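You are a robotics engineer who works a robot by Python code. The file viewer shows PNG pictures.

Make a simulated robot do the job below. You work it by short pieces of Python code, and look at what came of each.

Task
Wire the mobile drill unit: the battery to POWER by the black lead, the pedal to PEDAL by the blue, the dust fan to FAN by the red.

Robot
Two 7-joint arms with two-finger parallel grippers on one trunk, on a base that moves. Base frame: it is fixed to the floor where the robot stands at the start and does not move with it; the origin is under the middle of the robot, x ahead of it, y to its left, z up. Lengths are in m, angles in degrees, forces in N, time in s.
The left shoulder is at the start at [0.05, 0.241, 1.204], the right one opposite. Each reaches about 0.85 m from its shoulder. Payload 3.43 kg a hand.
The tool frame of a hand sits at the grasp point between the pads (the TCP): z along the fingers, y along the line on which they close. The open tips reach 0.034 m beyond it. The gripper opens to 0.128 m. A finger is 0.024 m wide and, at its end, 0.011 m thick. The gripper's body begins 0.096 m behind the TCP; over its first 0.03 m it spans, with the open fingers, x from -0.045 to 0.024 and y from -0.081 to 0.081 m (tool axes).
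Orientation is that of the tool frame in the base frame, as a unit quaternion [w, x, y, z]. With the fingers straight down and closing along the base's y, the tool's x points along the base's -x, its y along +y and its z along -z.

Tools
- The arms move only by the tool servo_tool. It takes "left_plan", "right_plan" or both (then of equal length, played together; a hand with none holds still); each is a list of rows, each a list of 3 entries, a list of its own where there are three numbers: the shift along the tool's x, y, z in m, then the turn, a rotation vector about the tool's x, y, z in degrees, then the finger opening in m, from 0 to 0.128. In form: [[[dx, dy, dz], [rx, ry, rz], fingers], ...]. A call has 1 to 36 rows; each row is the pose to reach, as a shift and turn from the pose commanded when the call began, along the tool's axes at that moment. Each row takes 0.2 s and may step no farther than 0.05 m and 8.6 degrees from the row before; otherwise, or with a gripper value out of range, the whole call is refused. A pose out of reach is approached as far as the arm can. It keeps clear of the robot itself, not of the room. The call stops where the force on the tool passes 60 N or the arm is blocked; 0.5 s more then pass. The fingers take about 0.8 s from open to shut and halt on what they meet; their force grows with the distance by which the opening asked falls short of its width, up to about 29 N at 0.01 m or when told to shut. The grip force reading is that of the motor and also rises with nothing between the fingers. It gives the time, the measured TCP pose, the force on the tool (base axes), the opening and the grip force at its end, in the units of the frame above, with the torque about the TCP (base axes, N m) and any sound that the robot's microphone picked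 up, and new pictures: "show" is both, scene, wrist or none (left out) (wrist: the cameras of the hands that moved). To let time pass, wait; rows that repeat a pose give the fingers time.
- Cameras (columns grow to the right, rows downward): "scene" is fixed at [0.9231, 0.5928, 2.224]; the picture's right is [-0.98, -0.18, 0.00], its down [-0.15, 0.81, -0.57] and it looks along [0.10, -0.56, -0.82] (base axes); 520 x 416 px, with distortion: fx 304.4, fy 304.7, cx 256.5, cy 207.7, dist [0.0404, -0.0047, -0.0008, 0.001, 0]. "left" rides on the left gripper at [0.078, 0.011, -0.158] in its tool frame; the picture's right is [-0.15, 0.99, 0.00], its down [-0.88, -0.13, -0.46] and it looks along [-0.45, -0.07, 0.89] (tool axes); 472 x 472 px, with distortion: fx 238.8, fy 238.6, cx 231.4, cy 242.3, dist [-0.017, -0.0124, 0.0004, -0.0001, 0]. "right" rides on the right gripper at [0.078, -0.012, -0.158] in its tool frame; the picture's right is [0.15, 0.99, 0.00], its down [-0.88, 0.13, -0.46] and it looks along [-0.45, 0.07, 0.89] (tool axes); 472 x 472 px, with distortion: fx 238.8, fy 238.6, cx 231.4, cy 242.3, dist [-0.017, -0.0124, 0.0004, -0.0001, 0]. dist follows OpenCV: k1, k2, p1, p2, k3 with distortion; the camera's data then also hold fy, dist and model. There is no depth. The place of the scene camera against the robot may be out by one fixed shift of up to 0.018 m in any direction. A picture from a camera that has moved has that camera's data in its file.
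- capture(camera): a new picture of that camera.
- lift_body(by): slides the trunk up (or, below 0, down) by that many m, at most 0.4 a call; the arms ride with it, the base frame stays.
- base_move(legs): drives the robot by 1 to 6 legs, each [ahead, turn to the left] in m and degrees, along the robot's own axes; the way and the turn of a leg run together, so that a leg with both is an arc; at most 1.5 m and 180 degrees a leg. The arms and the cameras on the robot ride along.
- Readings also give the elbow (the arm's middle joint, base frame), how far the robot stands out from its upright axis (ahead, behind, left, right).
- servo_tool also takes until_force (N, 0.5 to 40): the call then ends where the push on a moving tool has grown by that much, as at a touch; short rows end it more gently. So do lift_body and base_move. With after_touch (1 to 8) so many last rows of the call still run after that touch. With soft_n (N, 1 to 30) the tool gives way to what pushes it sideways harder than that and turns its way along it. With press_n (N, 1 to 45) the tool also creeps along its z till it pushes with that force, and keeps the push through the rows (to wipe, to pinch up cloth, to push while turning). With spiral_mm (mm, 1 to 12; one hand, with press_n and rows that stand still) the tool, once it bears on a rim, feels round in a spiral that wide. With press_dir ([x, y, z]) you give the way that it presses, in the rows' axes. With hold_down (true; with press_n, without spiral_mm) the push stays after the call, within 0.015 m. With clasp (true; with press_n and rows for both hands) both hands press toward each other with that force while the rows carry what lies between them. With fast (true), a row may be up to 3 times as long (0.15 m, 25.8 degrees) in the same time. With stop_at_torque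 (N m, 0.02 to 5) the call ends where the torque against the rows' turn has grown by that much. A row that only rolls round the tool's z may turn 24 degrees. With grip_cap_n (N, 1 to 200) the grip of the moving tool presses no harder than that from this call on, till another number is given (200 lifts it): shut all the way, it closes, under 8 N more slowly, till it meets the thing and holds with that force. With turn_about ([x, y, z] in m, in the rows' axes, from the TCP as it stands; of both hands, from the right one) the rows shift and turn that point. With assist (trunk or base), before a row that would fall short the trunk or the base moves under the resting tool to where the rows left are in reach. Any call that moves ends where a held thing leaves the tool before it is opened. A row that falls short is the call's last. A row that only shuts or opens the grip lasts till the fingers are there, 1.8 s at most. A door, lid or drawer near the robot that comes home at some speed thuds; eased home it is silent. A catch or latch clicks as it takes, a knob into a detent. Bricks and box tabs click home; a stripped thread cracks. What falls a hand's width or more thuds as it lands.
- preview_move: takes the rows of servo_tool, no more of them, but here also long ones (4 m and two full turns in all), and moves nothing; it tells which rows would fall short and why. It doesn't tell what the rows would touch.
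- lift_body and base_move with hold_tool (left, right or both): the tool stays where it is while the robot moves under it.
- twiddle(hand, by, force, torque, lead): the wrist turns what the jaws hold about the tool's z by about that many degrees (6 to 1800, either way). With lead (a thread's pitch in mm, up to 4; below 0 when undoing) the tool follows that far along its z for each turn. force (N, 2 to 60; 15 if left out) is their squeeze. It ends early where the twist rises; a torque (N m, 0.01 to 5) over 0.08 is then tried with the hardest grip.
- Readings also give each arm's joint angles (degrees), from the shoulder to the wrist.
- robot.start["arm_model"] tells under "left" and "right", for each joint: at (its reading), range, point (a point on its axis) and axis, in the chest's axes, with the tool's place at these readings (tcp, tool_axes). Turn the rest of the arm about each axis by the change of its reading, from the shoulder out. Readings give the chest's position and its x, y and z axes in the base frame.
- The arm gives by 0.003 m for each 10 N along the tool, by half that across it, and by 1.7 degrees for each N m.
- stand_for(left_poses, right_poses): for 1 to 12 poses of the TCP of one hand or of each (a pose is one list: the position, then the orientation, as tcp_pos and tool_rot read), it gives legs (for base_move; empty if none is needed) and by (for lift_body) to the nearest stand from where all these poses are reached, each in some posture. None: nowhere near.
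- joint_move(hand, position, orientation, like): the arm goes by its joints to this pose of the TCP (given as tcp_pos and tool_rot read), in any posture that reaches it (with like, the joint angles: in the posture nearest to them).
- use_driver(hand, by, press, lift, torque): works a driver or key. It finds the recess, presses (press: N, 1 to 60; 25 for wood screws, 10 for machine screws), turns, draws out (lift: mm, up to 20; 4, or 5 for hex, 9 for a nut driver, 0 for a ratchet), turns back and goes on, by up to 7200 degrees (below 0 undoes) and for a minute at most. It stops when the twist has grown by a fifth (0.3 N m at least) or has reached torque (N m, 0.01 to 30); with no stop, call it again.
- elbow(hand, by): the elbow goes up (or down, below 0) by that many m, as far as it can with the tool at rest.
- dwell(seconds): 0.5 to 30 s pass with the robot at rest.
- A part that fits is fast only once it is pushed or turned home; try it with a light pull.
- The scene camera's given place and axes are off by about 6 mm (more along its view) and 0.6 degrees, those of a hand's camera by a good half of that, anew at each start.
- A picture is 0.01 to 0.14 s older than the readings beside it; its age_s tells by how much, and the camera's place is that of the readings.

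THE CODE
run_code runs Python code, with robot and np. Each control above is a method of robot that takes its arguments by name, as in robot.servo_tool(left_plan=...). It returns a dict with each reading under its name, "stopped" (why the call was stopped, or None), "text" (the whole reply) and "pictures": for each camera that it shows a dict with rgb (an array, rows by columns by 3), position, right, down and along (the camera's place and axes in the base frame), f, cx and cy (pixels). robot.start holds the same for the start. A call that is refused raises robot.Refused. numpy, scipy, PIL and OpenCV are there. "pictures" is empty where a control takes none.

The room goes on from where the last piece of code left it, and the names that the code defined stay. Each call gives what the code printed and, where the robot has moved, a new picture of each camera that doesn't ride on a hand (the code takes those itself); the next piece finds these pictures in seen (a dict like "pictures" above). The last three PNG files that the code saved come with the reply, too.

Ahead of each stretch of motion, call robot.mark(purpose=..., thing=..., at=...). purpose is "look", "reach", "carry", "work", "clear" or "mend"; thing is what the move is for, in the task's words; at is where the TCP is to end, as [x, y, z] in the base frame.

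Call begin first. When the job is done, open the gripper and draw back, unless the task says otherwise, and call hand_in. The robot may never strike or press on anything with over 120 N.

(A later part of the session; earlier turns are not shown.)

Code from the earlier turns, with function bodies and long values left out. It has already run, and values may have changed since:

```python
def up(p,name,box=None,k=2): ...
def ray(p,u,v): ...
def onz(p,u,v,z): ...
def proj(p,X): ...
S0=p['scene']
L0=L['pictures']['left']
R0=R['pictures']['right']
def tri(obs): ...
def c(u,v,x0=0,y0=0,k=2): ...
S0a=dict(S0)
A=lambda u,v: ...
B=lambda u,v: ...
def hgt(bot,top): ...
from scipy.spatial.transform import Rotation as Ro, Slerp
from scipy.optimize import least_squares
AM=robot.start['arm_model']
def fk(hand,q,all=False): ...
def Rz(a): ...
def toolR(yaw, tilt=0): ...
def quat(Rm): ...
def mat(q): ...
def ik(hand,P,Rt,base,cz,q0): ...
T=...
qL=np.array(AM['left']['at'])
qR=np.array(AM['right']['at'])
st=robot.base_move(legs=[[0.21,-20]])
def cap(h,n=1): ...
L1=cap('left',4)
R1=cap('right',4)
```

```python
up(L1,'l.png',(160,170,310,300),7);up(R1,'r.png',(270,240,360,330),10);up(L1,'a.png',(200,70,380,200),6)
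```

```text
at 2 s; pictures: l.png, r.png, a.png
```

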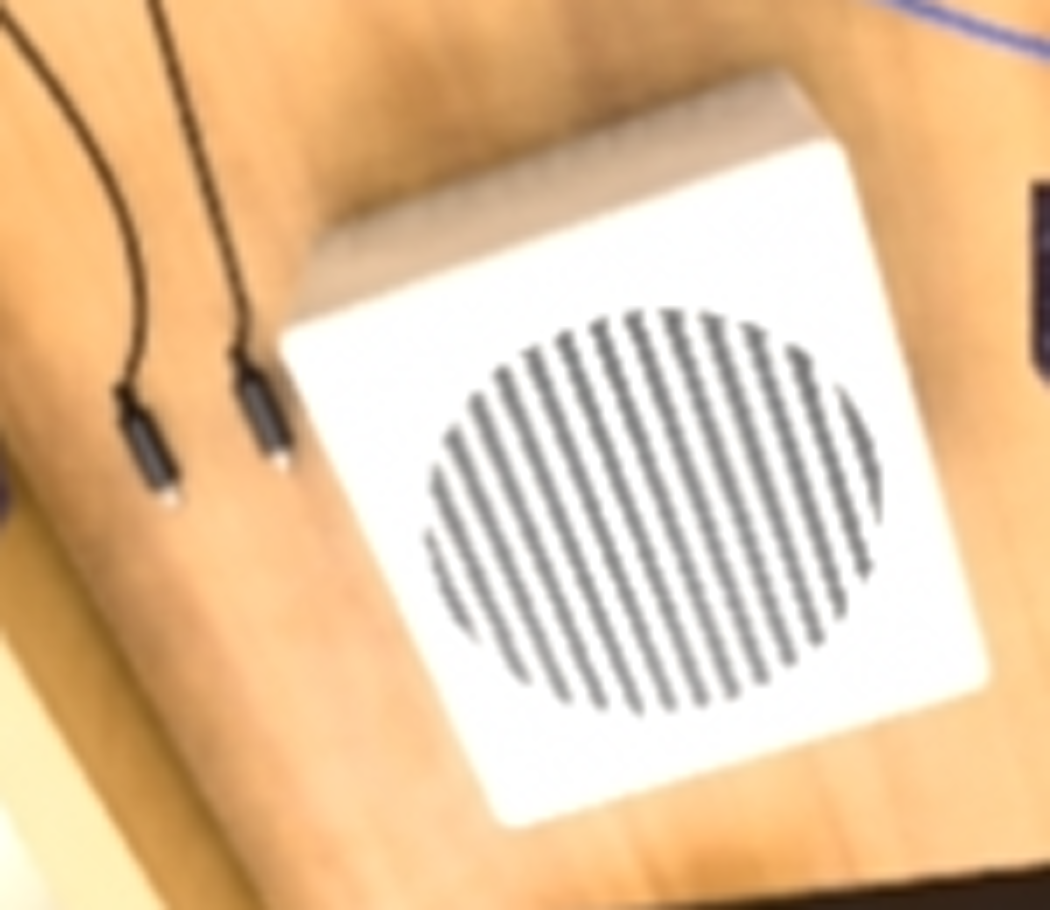

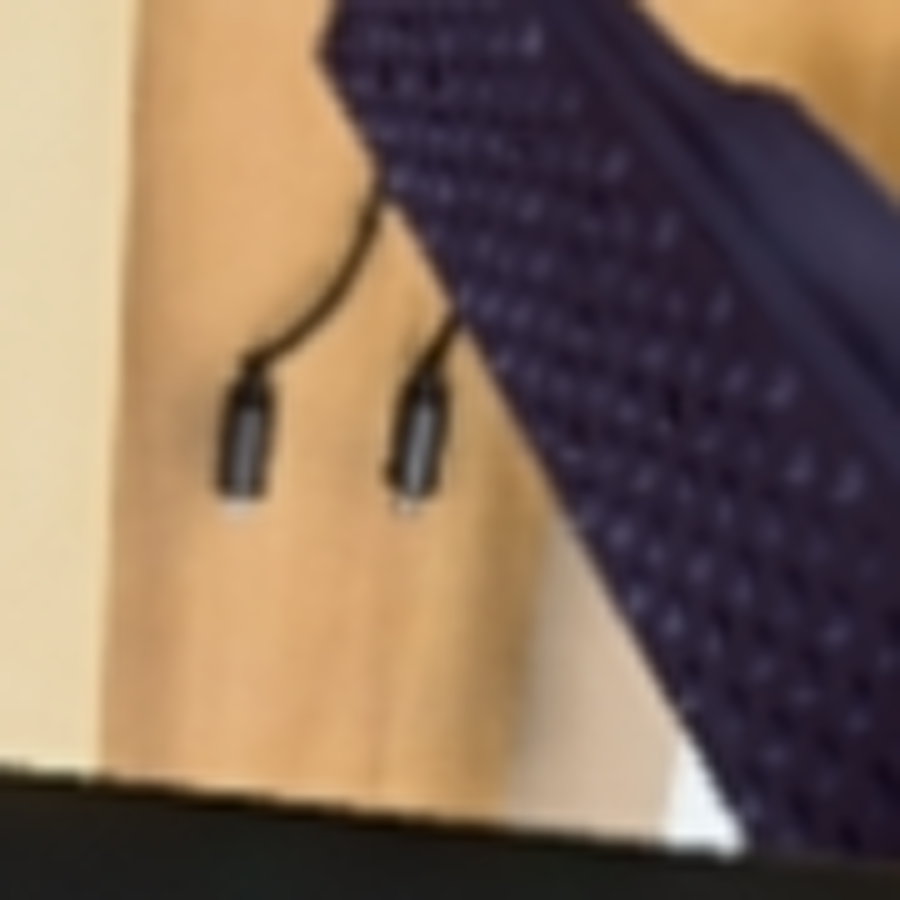

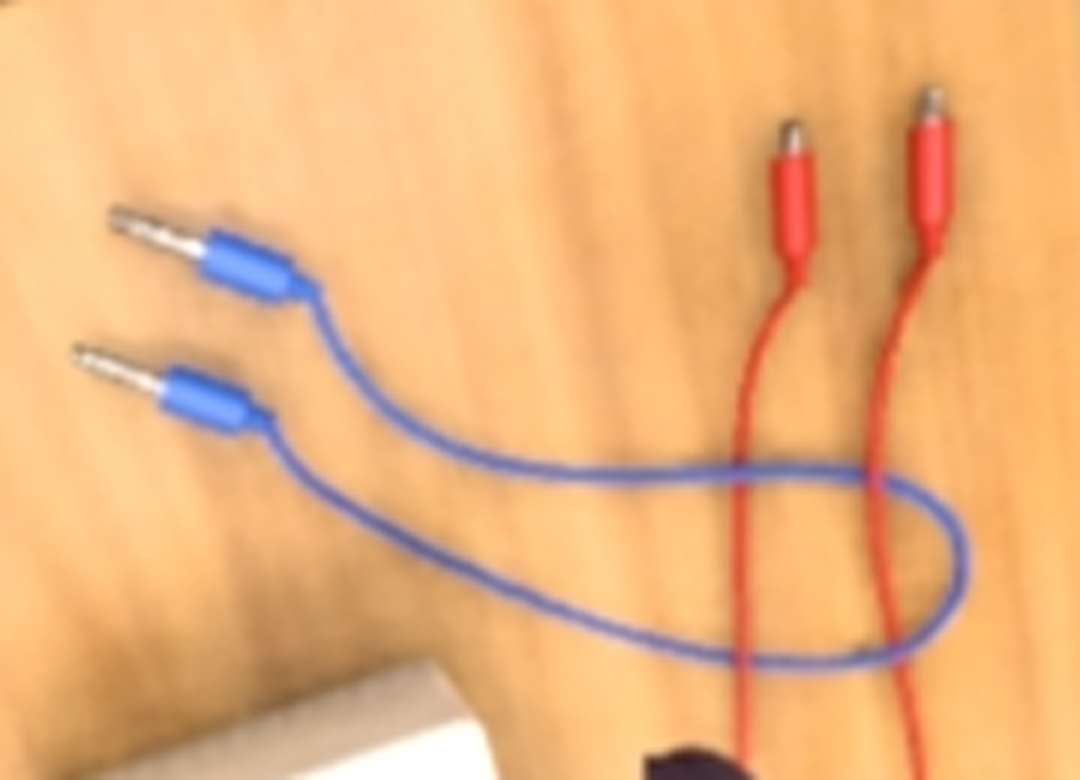

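```python
a=lambda u,v:c(u,v,160,170,7); b=lambda u,v:c(u,v,270,240,10); d_=lambda u,v:c(u,v,200,70,6)
for n,o in dict(A_front=[(L1,*a(165,482)),(R1,*b(241,490))],A_tail=[(L1,*a(122,388)),(R1,*b(252,365))],B_front=[(L1,*a(278,448)),(R1,*b(412,488))],B_tail=[(L1,*a(238,350)),(R1,*b(428,368))],
   fanFR=[(L1,*a(835,138)),(R1,*c(843,568))],
   b1=[(L1,*d_(205,400)),(R1,*c(779,442)),(L0,*c(346,512)),(R0,*c(550,600))],b2=[(L1,*d_(245,266)),(R1,*c(811,413)),(L0,*c(364,488)),(R0,*c(579,585))],
   r1=[(L1,*d_(794,203)),(L0,*c(500,517))],r2=[(L1,*d_(931,168)),(L0,*c(533,521))],
   rail=[(L1,*c(161,250)),(R1,*c(572,357))],rail2=[(L1,*c(131,264)),(R1,*c(534,358))]).items(): print(n,tri(o))
for z in (.885,.89,.895):
  print('fan top',z,[onz(L1,*a(*q),z)[:2] for q in [(278,337),(503,832),(992,683),(835,138)]])
print('fan bottom',onz(R1,*b(505,810),.82),onz(R1,*b(555,520),.82),onz(R1,*b(662,830),.89),onz(R1,*b(683,730),.89))
print('rail base',onz(L1,*c(203,250),.82),onz(L1,*c(400,608),.82))
for n,q in dict(b1t=(75,353),b1f=(163,386),b1r=(247,415),b1e=(272,422),r1t=(792,125),r1f=(793,155),r1r=(795,250),r1e=(797,283)).items(): print(n,onz(L1,*d_(*q),.827))
up(L1,'l.png',(30,180,180,340),6);up(L1,'r.png',(290,180,450,310),6)
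```

```text
A_front (array([ 0.7254, -0.2362,  0.8307]), [0.0018, 0.0018])
A_tail (array([ 0.6928, -0.2302,  0.8291]), [0.0018, 0.0018])
B_front (array([ 0.7324, -0.1983,  0.8317]), [0.0018, 0.0018])
B_tail (array([ 0.6998, -0.1921,  0.8309]), [0.0027, 0.0027])
fanFR (array([ 0.7023, -0.0112,  0.9085]), [0.0023, 0.0023])
b1 (array([ 0.5986, -0.0364,  0.8319]), [0.0022, 0.0022, 0.0034, 0.002])
b2 (array([ 0.5726, -0.0087,  0.8322]), [0.0023, 0.0035, 0.0043, 0.0017])
r1 (array([0.6335, 0.139 , 0.8229]), [0.0002, 0.0002])
r2 (array([0.6435, 0.1766, 0.8248]), [0.0001, 0.0001])
rail (array([ 0.4609, -0.2374,  0.8912]), [0.0001, 0.0001])
rail2 (array([ 0.4557, -0.2663,  0.8902]), [0.0001, 0.0001])
fan top 0.885 [array([ 0.6853, -0.1603]), array([ 0.8586, -0.188 ]), array([ 0.881 , -0.0342]), array([ 0.7081, -0.0086])]
fan top 0.89 [array([ 0.6839, -0.1588]), array([ 0.8552, -0.1861]), array([ 0.8773, -0.0342]), array([ 0.7065, -0.0089])]
fan top 0.895 [array([ 0.6825, -0.1572]), array([ 0.8517, -0.1842]), array([ 0.8736, -0.0341]), array([ 0.7049, -0.0091])]
fan bottom [ 0.8521 -0.1797  0.82  ] [ 0.7612 -0.164   0.82  ] [ 0.7891 -0.1662  0.89  ] [ 0.761  -0.1615  0.89  ]
rail base [ 0.4614 -0.2397  0.82  ] [ 0.9069 -0.3097  0.82  ]
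b1t [ 0.5666 -0.0657  0.827 ]
b1f [ 0.5874 -0.0471  0.827 ]
b1r [ 0.607  -0.0286  0.827 ]
b1e [ 0.6125 -0.0229  0.827 ]
r1t [0.6138 0.1435 0.827 ]
r1f [0.6211 0.1412 0.827 ]
r1r [0.6447 0.1337 0.827 ]
r1e [0.6534 0.1313 0.827 ]
at 2 s; pictures: l.png, r.png
```

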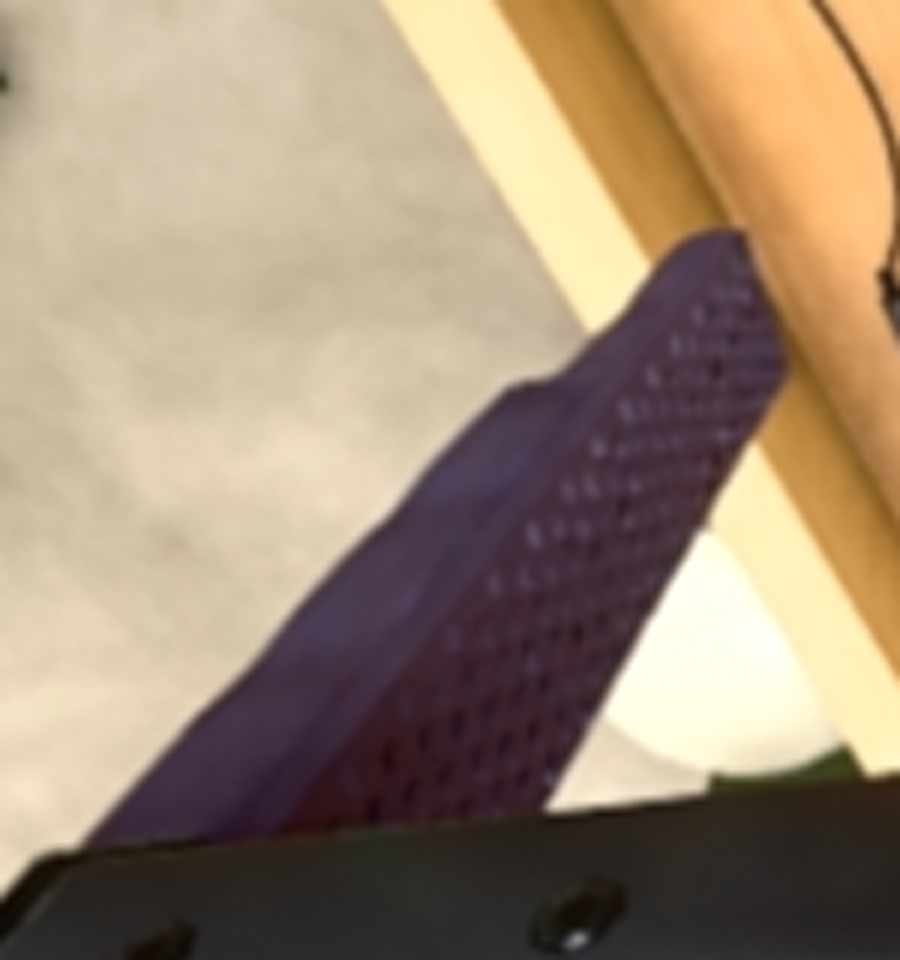

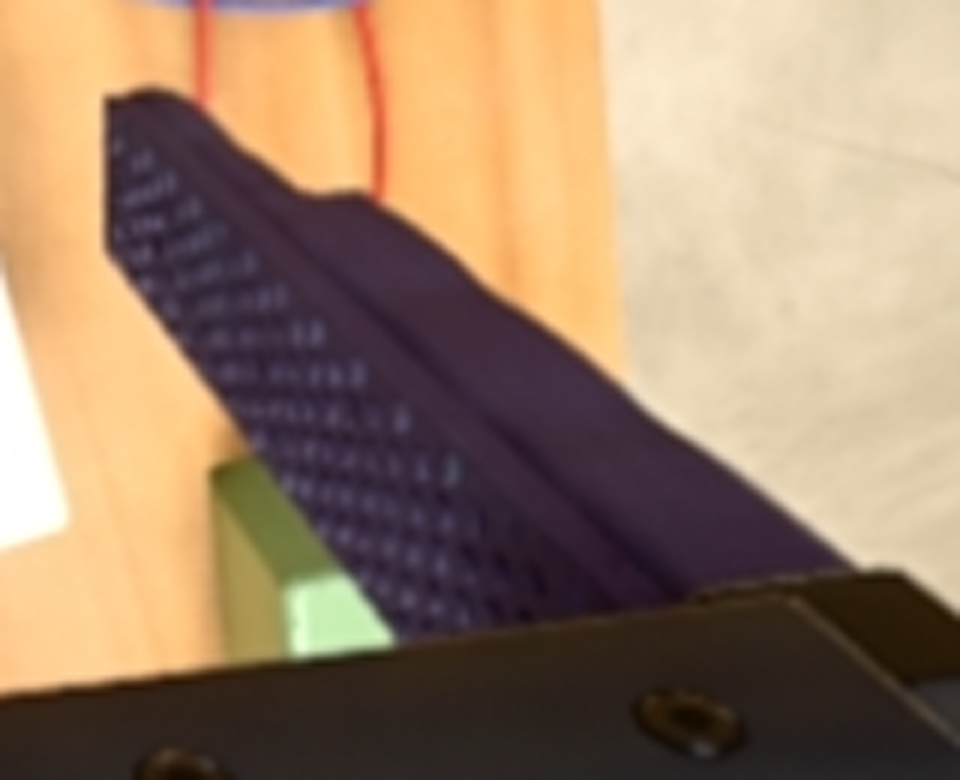

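```python
def pose(h,s=None):
    s=s or st; return np.array(s[h+'_tcp_pos']),mat(s[h+'_tool_rot'])
def toolcam(p_,h,s=None):
    P,Rt=pose(h,s); q=dict(p_); q['position']=Rt.T@(p_['position']-P)
    for k in('right','down','along'): q[k]=Rt.T@p_[k]
    return q
def onpl(p_,uv,ax,val):
    o,d=ray(p_,*uv); return o+d*(val-o[ax])/d[ax]
print(st['left_tool_rot'],st['left_tcp_pos'])
TL=toolcam(L1,'left');TR=toolcam(R1,'right')
print({k:TL[k] for k in('position','right','down','along')},{k:TR[k] for k in('position','right','down','along')})
e1=lambda u,v:c(u,v,30,180,6); e2=lambda u,v:c(u,v,290,180,6)
print('tips',[onpl(TL,e1(*q),1,-.064) for q in[(745,230),(790,372),(545,810),(280,835)]],[onpl(TL,e2(*q),1,.064) for q in[(106,97),(108,252),(400,643),(620,600)]])
print('outer',[onpl(TL,e2(*q),0,.012) for q in[(106,97),(170,90),(300,192),(360,195),(490,290),(660,415),(855,565)]])
print('outer',[onpl(TL,e1(*q),0,.012) for q in[(745,230),(680,240),(570,372),(505,385),(390,510),(200,715),(85,845)]])
up(R1,'l.png',(110,180,180,250),12);up(R1,'r.png',(280,200,350,270),12)
```

```text
[0.001, 0.179, 0.984, -0.001] [0.6397, -0.0659, 1.1446]
{'position': array([ 0.0763,  0.01  , -0.1576]), 'right': array([-0.1466,  0.9892, -0.0027]), 'down': array([-0.8805, -0.1316, -0.4553]), 'along': array([-0.4509, -0.0645,  0.8903])} {'position': array([ 0.0778, -0.0114, -0.1585]), 'right': array([ 0.1443,  0.9896, -0.001 ]), 'down': array([-0.8818,  0.1281, -0.4539]), 'along': array([-0.449 ,  0.0664,  0.8911])}
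tips [array([ 0.0142, -0.064 ,  0.0283]), array([-0.0082, -0.064 ,  0.0284]), array([-0.0086, -0.064 , -0.0594]), array([ 0.0138, -0.064 , -0.0849])] [array([0.0127, 0.064 , 0.0335]), array([-0.0101,  0.064 ,  0.0329]), array([-0.0104,  0.064 , -0.0571]), array([ 0.0133,  0.064 , -0.0831])]
outer [array([0.012 , 0.0646, 0.0357]), array([0.012 , 0.0731, 0.0349]), array([ 0.012 ,  0.0741, -0.0067]), array([ 0.012 ,  0.0794, -0.0098]), array([ 0.012 ,  0.0801, -0.0359]), array([ 0.012 ,  0.0807, -0.0604]), array([ 0.012 ,  0.0809, -0.0811])]
outer [array([ 0.012 , -0.0667,  0.035 ]), array([ 0.012 , -0.0763,  0.0348]), array([ 0.012 , -0.0754, -0.0075]), array([ 0.012 , -0.083 , -0.0087]), array([ 0.012 , -0.0827, -0.0361]), array([ 0.012 , -0.0827, -0.0672]), array([ 0.012 , -0.0823, -0.0817])]
at 2 s; pictures: l.png, r.png
```

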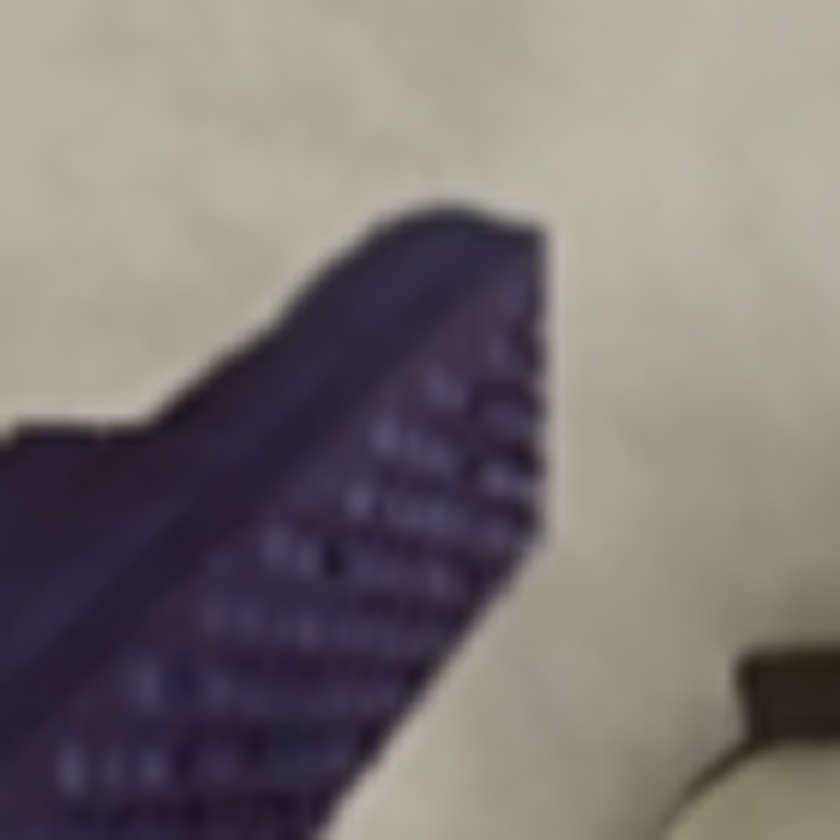

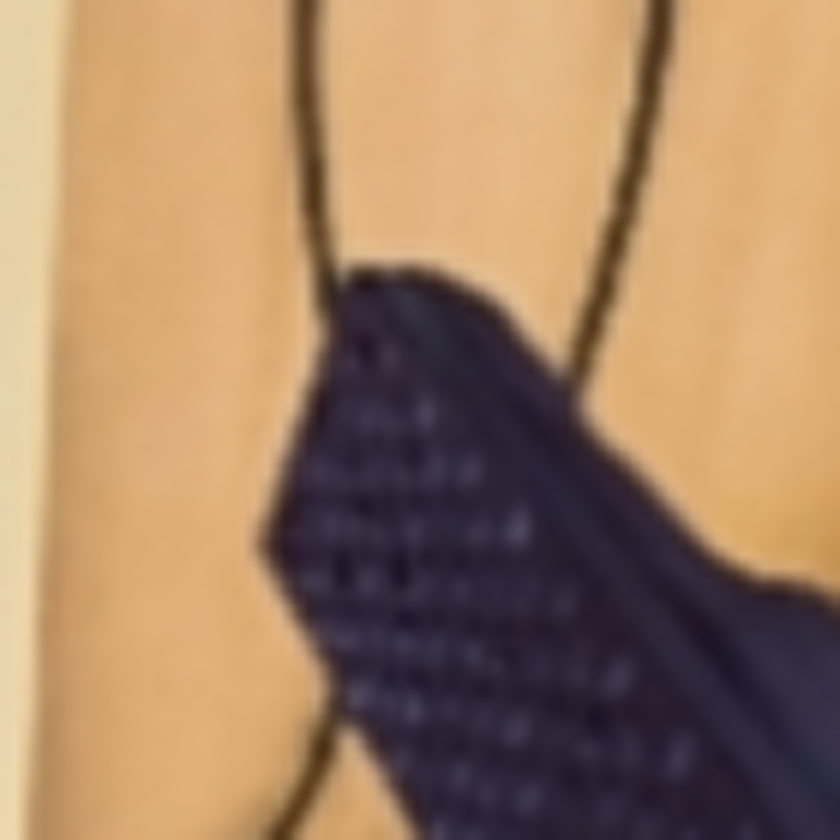

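```python
CMD={}; GR={'left':0.128,'right':0.128}
def show(s,hs=('left','right')):
    print('stopped:',s['stopped'],'t',s['clock'])
    for h in hs:
        if h+'_tcp_pos' in s:
            print(h,s[h+'_tcp_pos'],'yaw %.1f'%yawof(mat(s[h+'_tool_rot'])),s[h+'_tool_rot'],'F',s[h+'_wrist_force'],'T',s[h+'_wrist_torque'],'w',s[h+'_gripper_width'],'g',s[h+'_finger_force'],'q',s[h+'_joint angles'])
    ex=[l for l in s['text'].split('\n') if not l.startswith(('left_','right_','clock','chest','stands','trunk'))]
    print(ex)
def yawof(Rm): return np.degrees(np.arctan2(-Rm[1,0],-Rm[0,0]))
def path(P0,R0_,g0,wps,R1_=None,g1=None,step=0.035,rot=6.5,n=None,rspan=(0,1),gspan=(0,1),rad=0.05):
    pts=[np.array(P0,float)]+[np.array(w,float) for w in wps]
    dense=[pts[0]]
    for i in range(1,len(pts)-1):
        a_,b_,c_=pts[i-1],pts[i],pts[i+1]
        la,lc=np.linalg.norm(a_-b_),np.linalg.norm(c_-b_)
        s_=b_+(a_-b_)/la*min(rad,la*.5); e_=b_+(c_-b_)/lc*min(rad,lc*.5)
        for t in np.linspace(0,1,12): dense.append((1-t)**2*s_+2*t*(1-t)*b_+t*t*e_)
    dense.append(pts[-1]); dense=np.array(dense)
    cum=np.r_[0,np.cumsum(np.linalg.norm(np.diff(dense,axis=0),axis=1)+1e-9)]
    R1_=R0_ if R1_ is None else R1_; g1=g0 if g1 is None else g1
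    rv=Ro.from_matrix(R1_@R0_.T).as_rotvec(); ang=np.degrees(np.linalg.norm(rv))
    if n is None: n=int(max(2,np.ceil(max(cum[-1]/step,ang/rot/(rspan[1]-rspan[0]))*1.2)))
    t=(np.arange(n)+.5)/n; v=np.minimum(1,np.minimum(t,1-t)/0.2+0.15); u=np.cumsum(v)/v.sum()
    out=[]
    for x in u:
        P=np.array([np.interp(x*cum[-1],cum,dense[:,k]) for k in range(3)])
        fr=np.clip((x-rspan[0])/(rspan[1]-rspan[0]),0,1); fg=np.clip((x-gspan[0])/(gspan[1]-gspan[0]),0,1)
        out.append((P,Ro.from_rotvec(rv*fr).as_matrix()@R0_,g0+(g1-g0)*fg))
    return out
def rows(P0,R0_,ps):
    return [[(R0_.T@(P-P0)).tolist(),Ro.from_matrix(R0_.T@Rm).as_rotvec(degrees=True).tolist(),float(g)] for P,Rm,g in ps]
def cur(h): return CMD[h] if h in CMD else pose(h)
def plan(h,wps,R1_=None,g=None,**k):
    P0,R0_=cur(h); return path(P0,R0_,GR[h],wps,R1_,g,**k)
def run(plans,preview=False,**k):
    global st
    n=max(len(v) for v in plans.values())
    plans={h:v+[v[-1]]*(n-len(v)) for h,v in plans.items()}
    args={h+'_plan':rows(*cur(h),v) for h,v in plans.items()}
    if preview:
        print(n,robot.preview_move(**args)['text']); return
    s=robot.servo_tool(**args,**k); st={**st,**s}
    for h,v in plans.items():
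        GR[h]=v[-1][2]
        if s['stopped'] or k: CMD.pop(h,None)
        else: CMD[h]=(v[-1][0],v[-1][1])
    show(s,list(plans)); return s
def dirv(y): return np.array([np.cos(np.radians(y)),np.sin(np.radians(y)),0])
CMD['left']=(pose('left')[0],toolR(yawof(pose('left')[1])))
CMD['right']=(pose('right')[0],toolR(yawof(pose('right')[1])))
pl=plan('left',[[0.716,-0.1965,1.02],[0.716,-0.1965,0.955]],toolR(-10.5),0.026,gspan=(0,.8))
run({'left':pl},preview=True)
run({'left':pl})
L2=cap('left',4);up(L2,'l.png');up(L2,'a.png',(160,130,310,300),6)
print(toolcam(L2,'left')['position'])
```

```text
9 every row is in reach
stopped: None t 4.2
left [0.7141, -0.1984, 0.9538] yaw -10.4 [0.0, 0.091, 0.996, 0.001] F [0.5, 0.2, -0.4] T [0.0, 0.01, 0.01] w 0.0258 g 0.0 q [90.6, 9.2, -93.9, 66.5, -88.0, 86.8, -112.6]
["left joints allow a turn about the tool's z of: [60.0, -280.0]", 'robot x, y, heading: [0.1992, -0.0364, -21.0]']
[ 0.0768  0.0123 -0.1576]
at 4 s; pictures: scene, l.png, a.png
```

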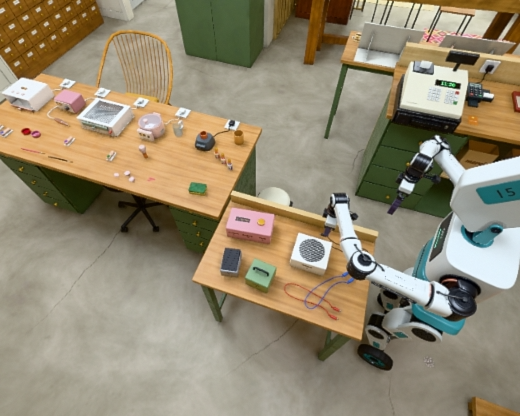

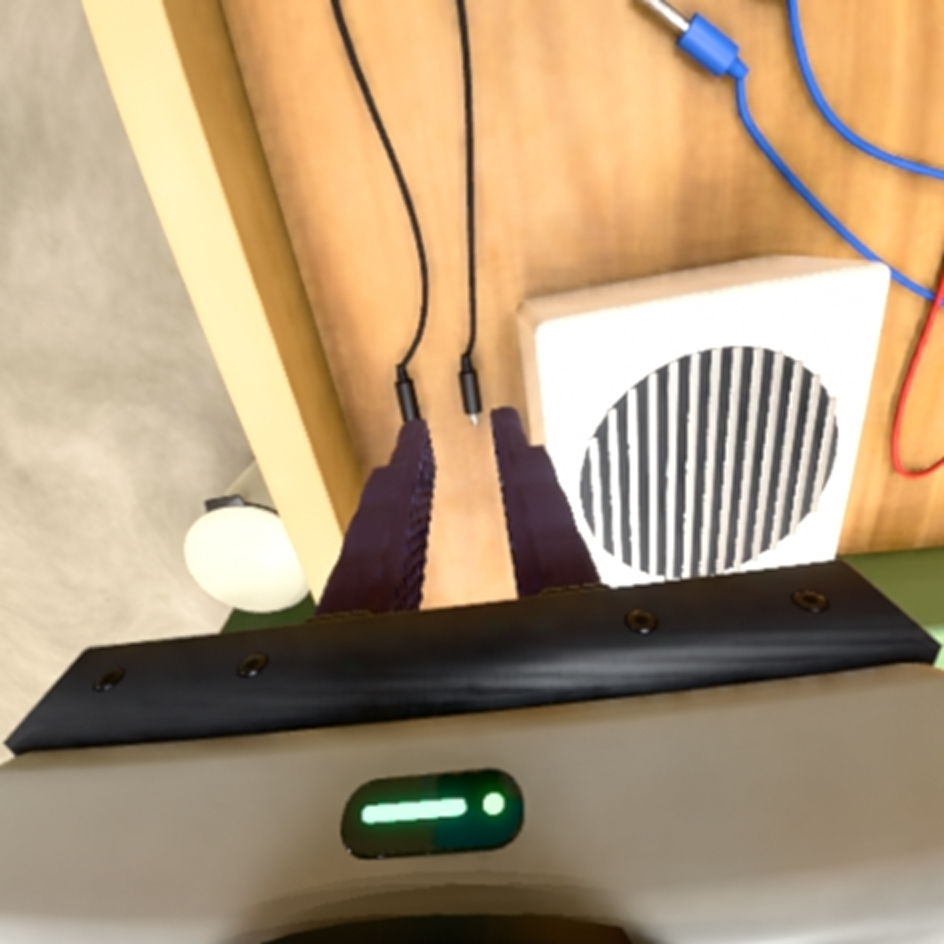

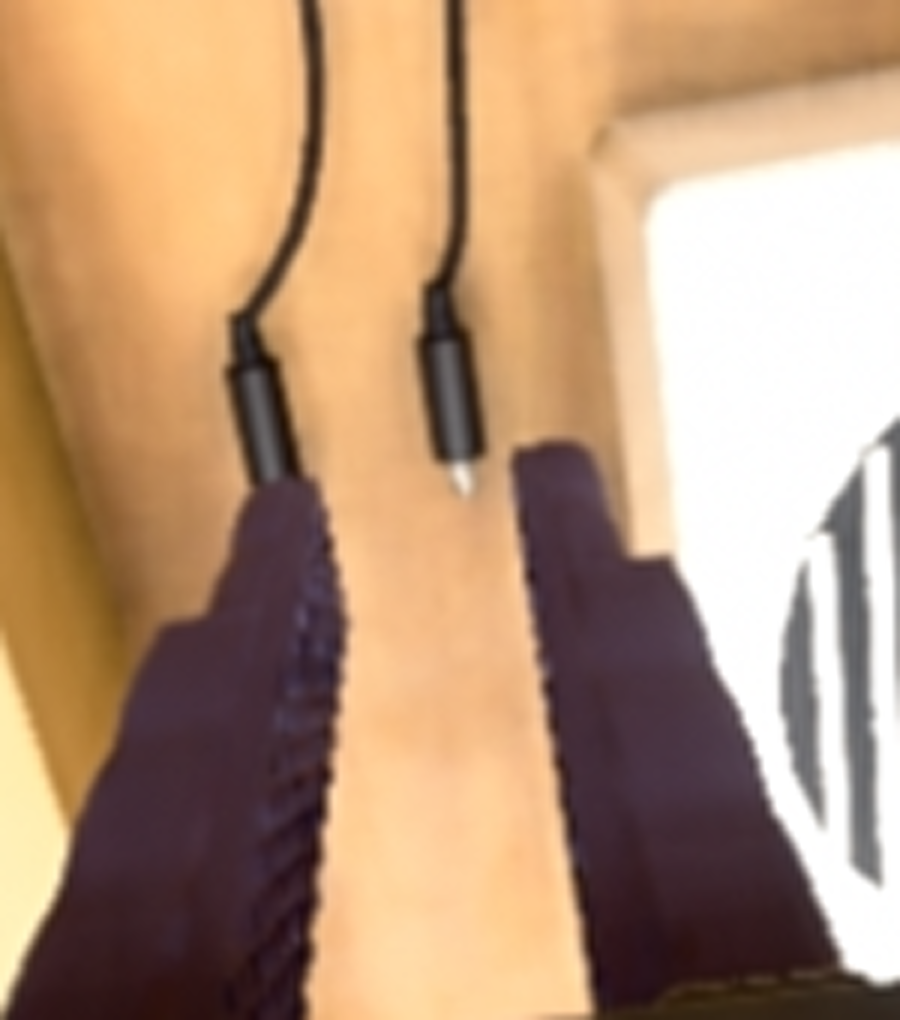

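```python
f_=lambda u,v:c(u,v,160,130,6)
LOG={'left':[],'right':[]}
for n,o in dict(Bf=[(L2,*f_(459,455)),(L1,*a(278,448))],Bt=[(L2,*f_(437,287)),(L1,*a(238,350))],At=[(L2,*f_(243,318)),(L1,*a(122,388))],fanc=[(L2,*f_(652,200)),(L1,*a(284,340))],fanF=[(L2,*c(888,266)),(L1,*a(835,140))]).items(): print(n,tri(o))
for z in (.825,.83):
  print(z,[onz(L2,*f_(*q),z) for q in[(465,497),(459,457),(443,338),(437,287),(418,345),(469,335)]])
print('fan',onz(L2,*f_(645,215),.9),onz(L2,*f_(675,555),.9),onz(L2,*f_(590,165),.824),onz(L2,*f_(632,550),.824))
TL2=toolcam(L2,'left')
print('tips',onpl(TL2,f_(512,447),2,.034),onpl(TL2,f_(320,482),2,.034),onpl(TL2,f_(348,610),2,.034))
def tcpc(p_,h):
    # tool pose out of the camera's pose
    M=np.array([TL[k] for k in('right','down','along')]) if h=='left' else np.array([TR[k] for k in('right','down','along')])
    Rt=np.array([p_[k] for k in('right','down','along')]).T@M
    return p_['position']-Rt@np.array([.078,.011 if h=='left' else -.012,-.158]),Rt
print(tcpc(L1,'left')[0],tcpc(L2,'left')[0],tcpc(L0,'left')[0],tcpc(R0,'right')[0],tcpc(R1,'right')[0])
```

```text
Bf (array([ 0.7308, -0.1972,  0.831 ]), [0.0003, 0.0003])
Bt (array([ 0.6975, -0.1905,  0.8301]), [0.0004, 0.0004])
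At (array([ 0.6907, -0.2283,  0.8303]), [0.0003, 0.0003])
fanc (array([ 0.6811, -0.1536,  0.9039]), [0.0005, 0.0005])
fanF (array([ 0.7031, -0.0097,  0.9017]), [0.0001, 0.0001])
0.825 [array([ 0.7415, -0.1994,  0.825 ]), array([ 0.7328, -0.1979,  0.825 ]), array([ 0.7081, -0.193 ,  0.825 ]), array([ 0.6981, -0.1909,  0.825 ]), array([ 0.7078, -0.1983,  0.825 ]), array([ 0.7092, -0.1879,  0.825 ])]
0.83 [array([ 0.7398, -0.199 ,  0.83  ]), array([ 0.7312, -0.1974,  0.83  ]), array([ 0.7069, -0.1927,  0.83  ]), array([ 0.6971, -0.1906,  0.83  ]), array([ 0.7066, -0.1978,  0.83  ]), array([ 0.708 , -0.1877,  0.83  ])]
fan [ 0.683  -0.1548  0.9   ] [ 0.7352 -0.1639  0.9   ] [ 0.6859 -0.1559  0.824 ] [ 0.765  -0.1692  0.824 ]
tips [0.0136 0.014  0.034 ] [ 0.0124 -0.0133  0.034 ] [-0.0076 -0.0128  0.034 ]
[ 0.641  -0.0674  1.1442] [ 0.7154 -0.198   0.9534] [0.4216 0.1271 1.1434] [ 0.3269 -0.1789  1.1064] [ 0.4428 -0.3194  1.1072]
at 4 s; pictures: none, as the robot has not moved
```

```python
pl=plan('left',[[0.7196,-0.1948,0.93],[0.7196,-0.1948,0.873]],toolR(-11),0.022,gspan=(0,.3),step=0.025)
run({'left':pl})
L3=cap('left',4);up(L3,'a.png',(190,160,280,260),10)
print(tcpc(L3,'left')[0])
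```

```text
stopped: None t 5.7
left [0.7213, -0.1933, 0.8723] yaw -11.0 [-0.001, 0.096, 0.995, 0.001] F [0.4, -0.4, -0.2] T [0.01, 0.03, 0.0] w 0.0215 g 0.1 q [83.1, 8.3, -97.3, 62.7, -92.3, 79.4, -115.2]
["left joints allow a turn about the tool's z of: [50.0, -280.0]", 'robot x, y, heading: [0.1992, -0.0364, -21.0]']
[ 0.7206 -0.1952  0.8719]
at 6 s; pictures: scene, a.png
```

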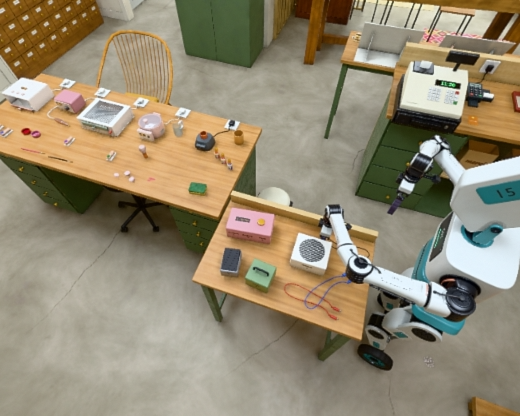

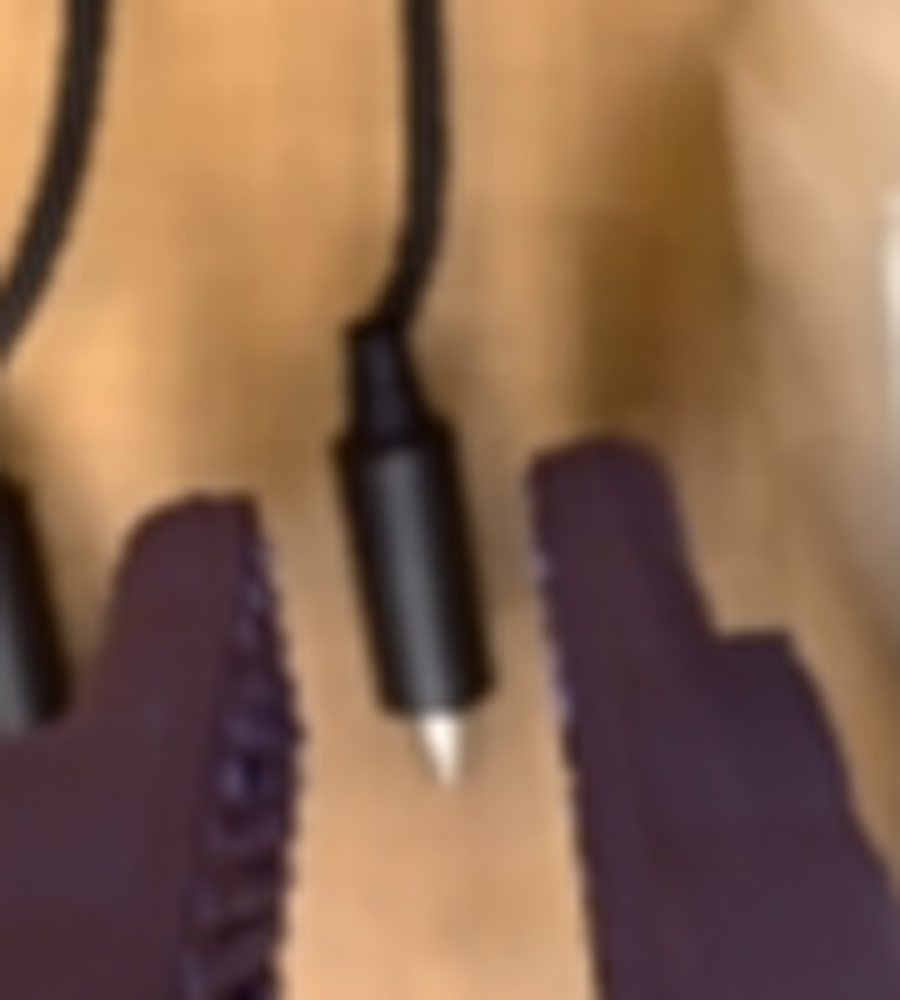

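```python
g_=lambda u,v:c(u,v,190,160,10)
def tc(p_,h):
    P,Rt=tcpc(p_,h); q=dict(p_); q['position']=Rt.T@(p_['position']-P)
    for k in('right','down','along'): q[k]=Rt.T@p_[k]
    return q
TLn=tc(L3,'left');TRn=tc(R1,'right')
print(tri([(L3,*g_(438,692)),(L2,*f_(459,455)),(L1,*a(278,448))]),tri([(L3,*g_(395,440)),(L2,*f_(443,338))]))
for z in (.031,.034):
  print('fing',[onpl(TLn,g_(*q),2,z) for q in[(255,497),(528,460),(305,735),(568,705)]])
print('plug',[onpl(TLn,g_(*q),2,0.8719-.830) for q in[(450,790),(438,692),(395,440),(335,450),(455,430)]])
```

```text
(array([ 0.7308, -0.1972,  0.8302]), [0.0006, 0.0001, 0.0007]) (array([ 0.7082, -0.1932,  0.8242]), [0.0001, 0.0001])
fing [array([ 0.0148, -0.0116,  0.031 ]), array([0.0147, 0.0112, 0.031 ]), array([-0.0073, -0.0111,  0.031 ]), array([-0.0078,  0.0119,  0.031 ])]
fing [array([ 0.0138, -0.0119,  0.034 ]), array([0.0137, 0.0112, 0.034 ]), array([-0.0086, -0.0115,  0.034 ]), array([-0.0092,  0.0119,  0.034 ])]
plug [array([-0.0198,  0.    ,  0.0419]), array([-0.0097,  0.0003,  0.0419]), array([0.0145, 0.0001, 0.0419]), array([ 0.0144, -0.0052,  0.0419]), array([0.0146, 0.0053, 0.0419])]
at 6 s; pictures: none, as the robot has not moved
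```

```python
P0,Rc=cur('left')
Pt=P0-0.0025*dirv(-11)
ps=[(np.r_[Pt[:2],z],Rc,0.022) for z in (0.868,0.864,0.862,0.860,0.858,0.856,0.854,0.852)]
ps.append((np.r_[Pt[:2],0.853],Rc,0.022))
s=run({'left':ps},until_force=2.5,after_touch=1)
L4=cap('left',4);up(L4,'a.png',(190,160,280,260),10)
print(tcpc(L4,'left')[0])
```

```text
stopped: stopped in row 9 (left hand): the force on the tool changed by as much as was asked; the commanded pose now lies on the row's line, as far along as the tool got t 8.2
left [0.7183, -0.1947, 0.8549] yaw -11.0 [-0.001, 0.096, 0.995, 0.001] F [0.1, 0.7, 0.8] T [0.0, 0.05, 0.0] w 0.0215 g 0.0 q [81.3, 7.8, -98.1, 61.8, -93.3, 77.8, -115.3]
["left joints allow a turn about the tool's z of: [50.0, -290.0]", 'robot x, y, heading: [0.1992, -0.0364, -21.0]', "stopped in row 9 (left hand): the force on the tool changed by as much as was asked; the commanded pose now lies on the row's line, as far along as the tool got"]
[ 0.7197 -0.1949  0.8548]
at 8 s; pictures: scene, a.png
```

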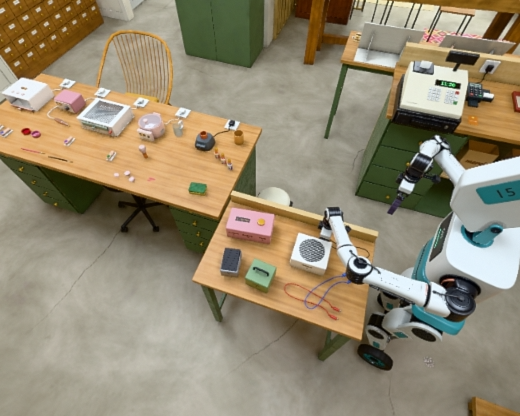

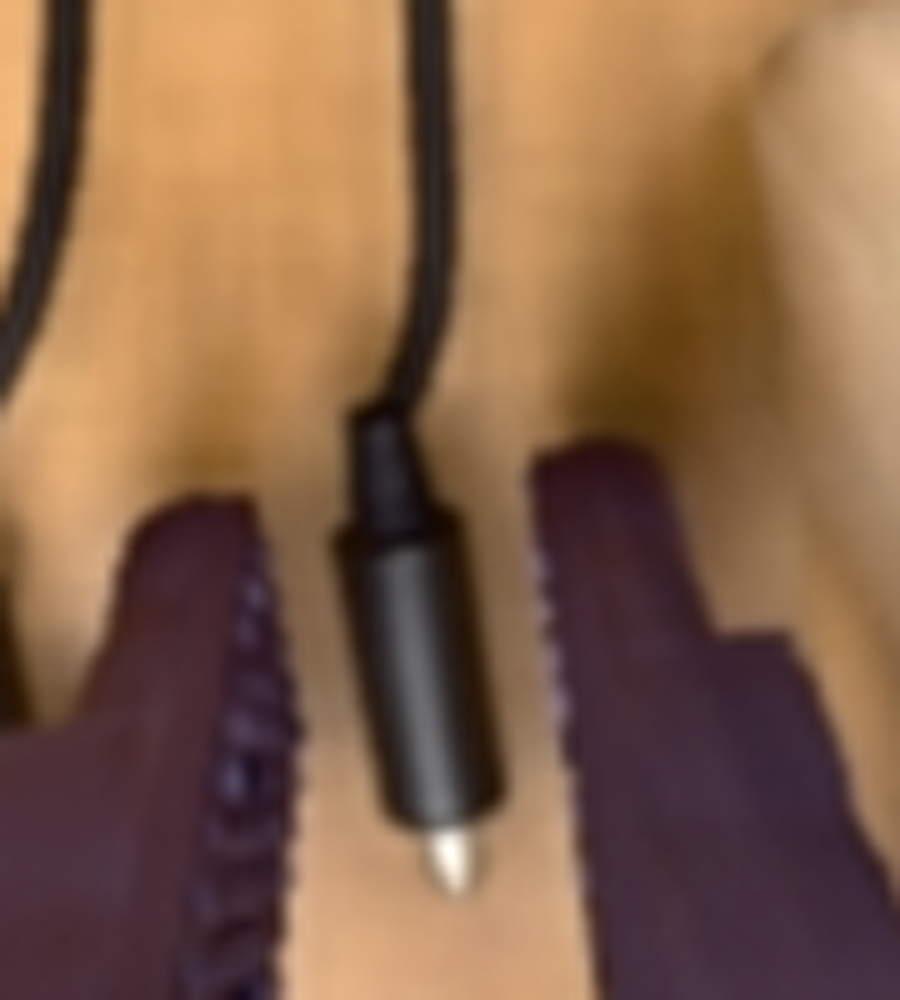

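```python
P0,Rc=pose('left'); Rc=toolR(-11); CMD['left']=(P0,Rc)
s=run({'left':[(P0,Rc,0.0)]})
L5=cap('left',6);up(L5,'a.png',(190,160,280,260),10)
print(tcpc(L5,'left')[0])
```

```text
stopped: None t 9.0
left [0.718, -0.1944, 0.8535] yaw -10.9 [-0.001, 0.095, 0.995, 0.001] F [-0.3, 0.4, 0.3] T [0.01, 0.01, 0.0] w 0.0103 g 29.0 q [81.3, 7.8, -98.2, 62.1, -93.3, 77.8, -115.1]
["left joints allow a turn about the tool's z of: [50.0, -290.0]", 'robot x, y, heading: [0.1992, -0.0364, -21.0]']
[ 0.7185 -0.1944  0.8542]
at 9 s; pictures: scene, a.png
```

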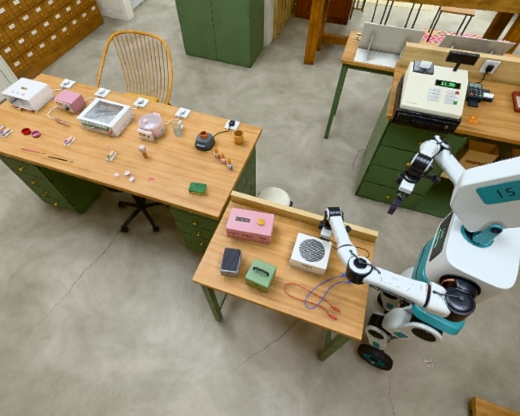

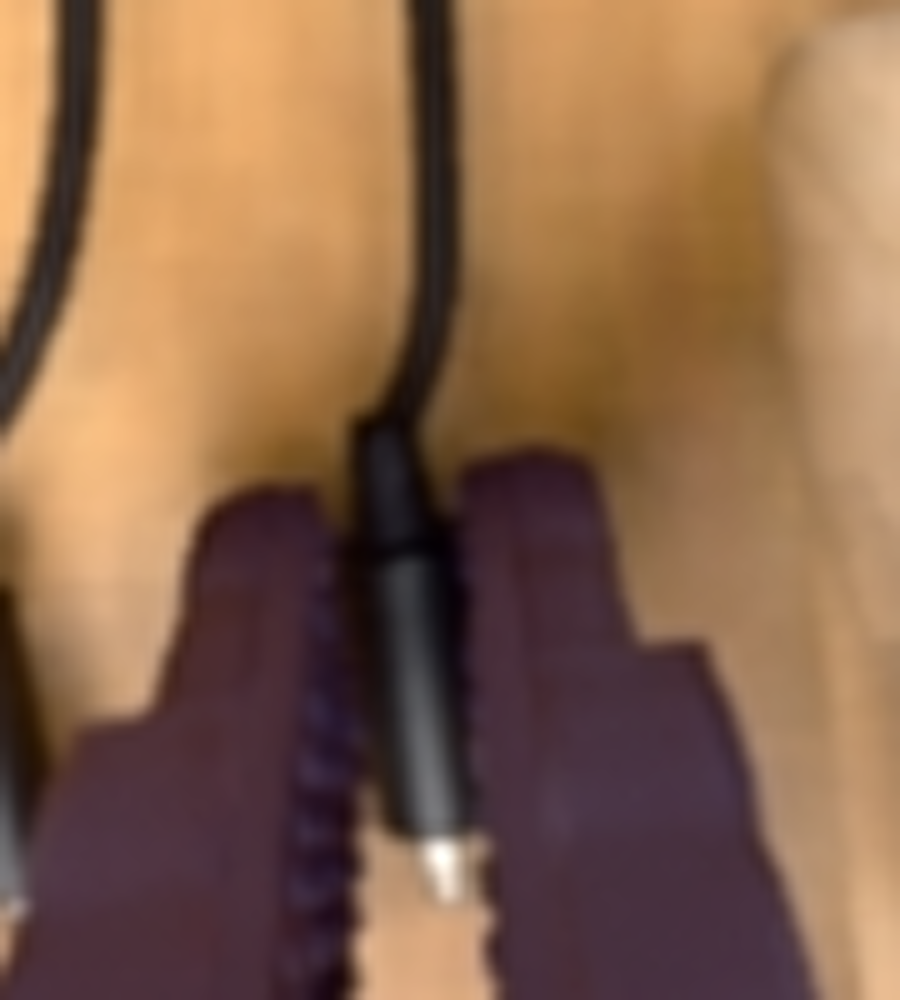

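```python
P0,Rc=cur('left')
robot.mark(purpose='reach',thing='black lead, second plug',at=[0.714,-0.233,0.855])
pl=plan('left',[[P0[0],P0[1],0.975],[0.64,0.0,1.01]],toolR(-15),rspan=(.4,1),step=0.04,rad=0.03)
pr=plan('right',[[0.70,-0.245,1.04],[0.7125,-0.2335,0.95]],toolR(-11),0.026,gspan=(0,.7),step=0.04)
P0r,R0r=cur('right')
pr=[(P0r,R0r,0.128)]*7+pr
print(len(pl),len(pr))
run({'left':pl,'right':pr},preview=True)
s=run({'left':pl,'right':pr})
R2=cap('right',4);L6=cap('left',6);up(R2,'r.png');up(R2,'a.png',(160,130,310,300),6);up(L6,'l.png')
print(tcpc(R2,'right')[0])
```

```text
10 18
18 every row is in reach
stopped: None t 13.1
left [0.6404, -0.0008, 1.0092] yaw -14.8 [0.001, 0.129, 0.992, 0.001] F [-0.2, -0.1, -0.4] T [-0.01, -0.01, 0.01] w 0.0103 g 28.4 q [96.8, 48.2, -90.3, 116.8, -84.0, 92.4, -105.5]
right [0.7114, -0.2345, 0.951] yaw -11.2 [0.002, 0.098, 0.995, -0.002] F [-0.1, -0.2, -0.8] T [0.01, -0.01, 0.0] w 0.0259 g 0.1 q [88.9, 3.5, -91.7, 58.9, -90.2, 87.8, -134.1]
["left joints allow a turn about the tool's z of: [60.0, -280.0]", "right joints allow a turn about the tool's z of: [300.0, -30.0]", 'robot x, y, heading: [0.1992, -0.0364, -21.0]']
[ 0.7124 -0.2342  0.9506]
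at 13 s; pictures: scene, r.png, a.png, l.png
```

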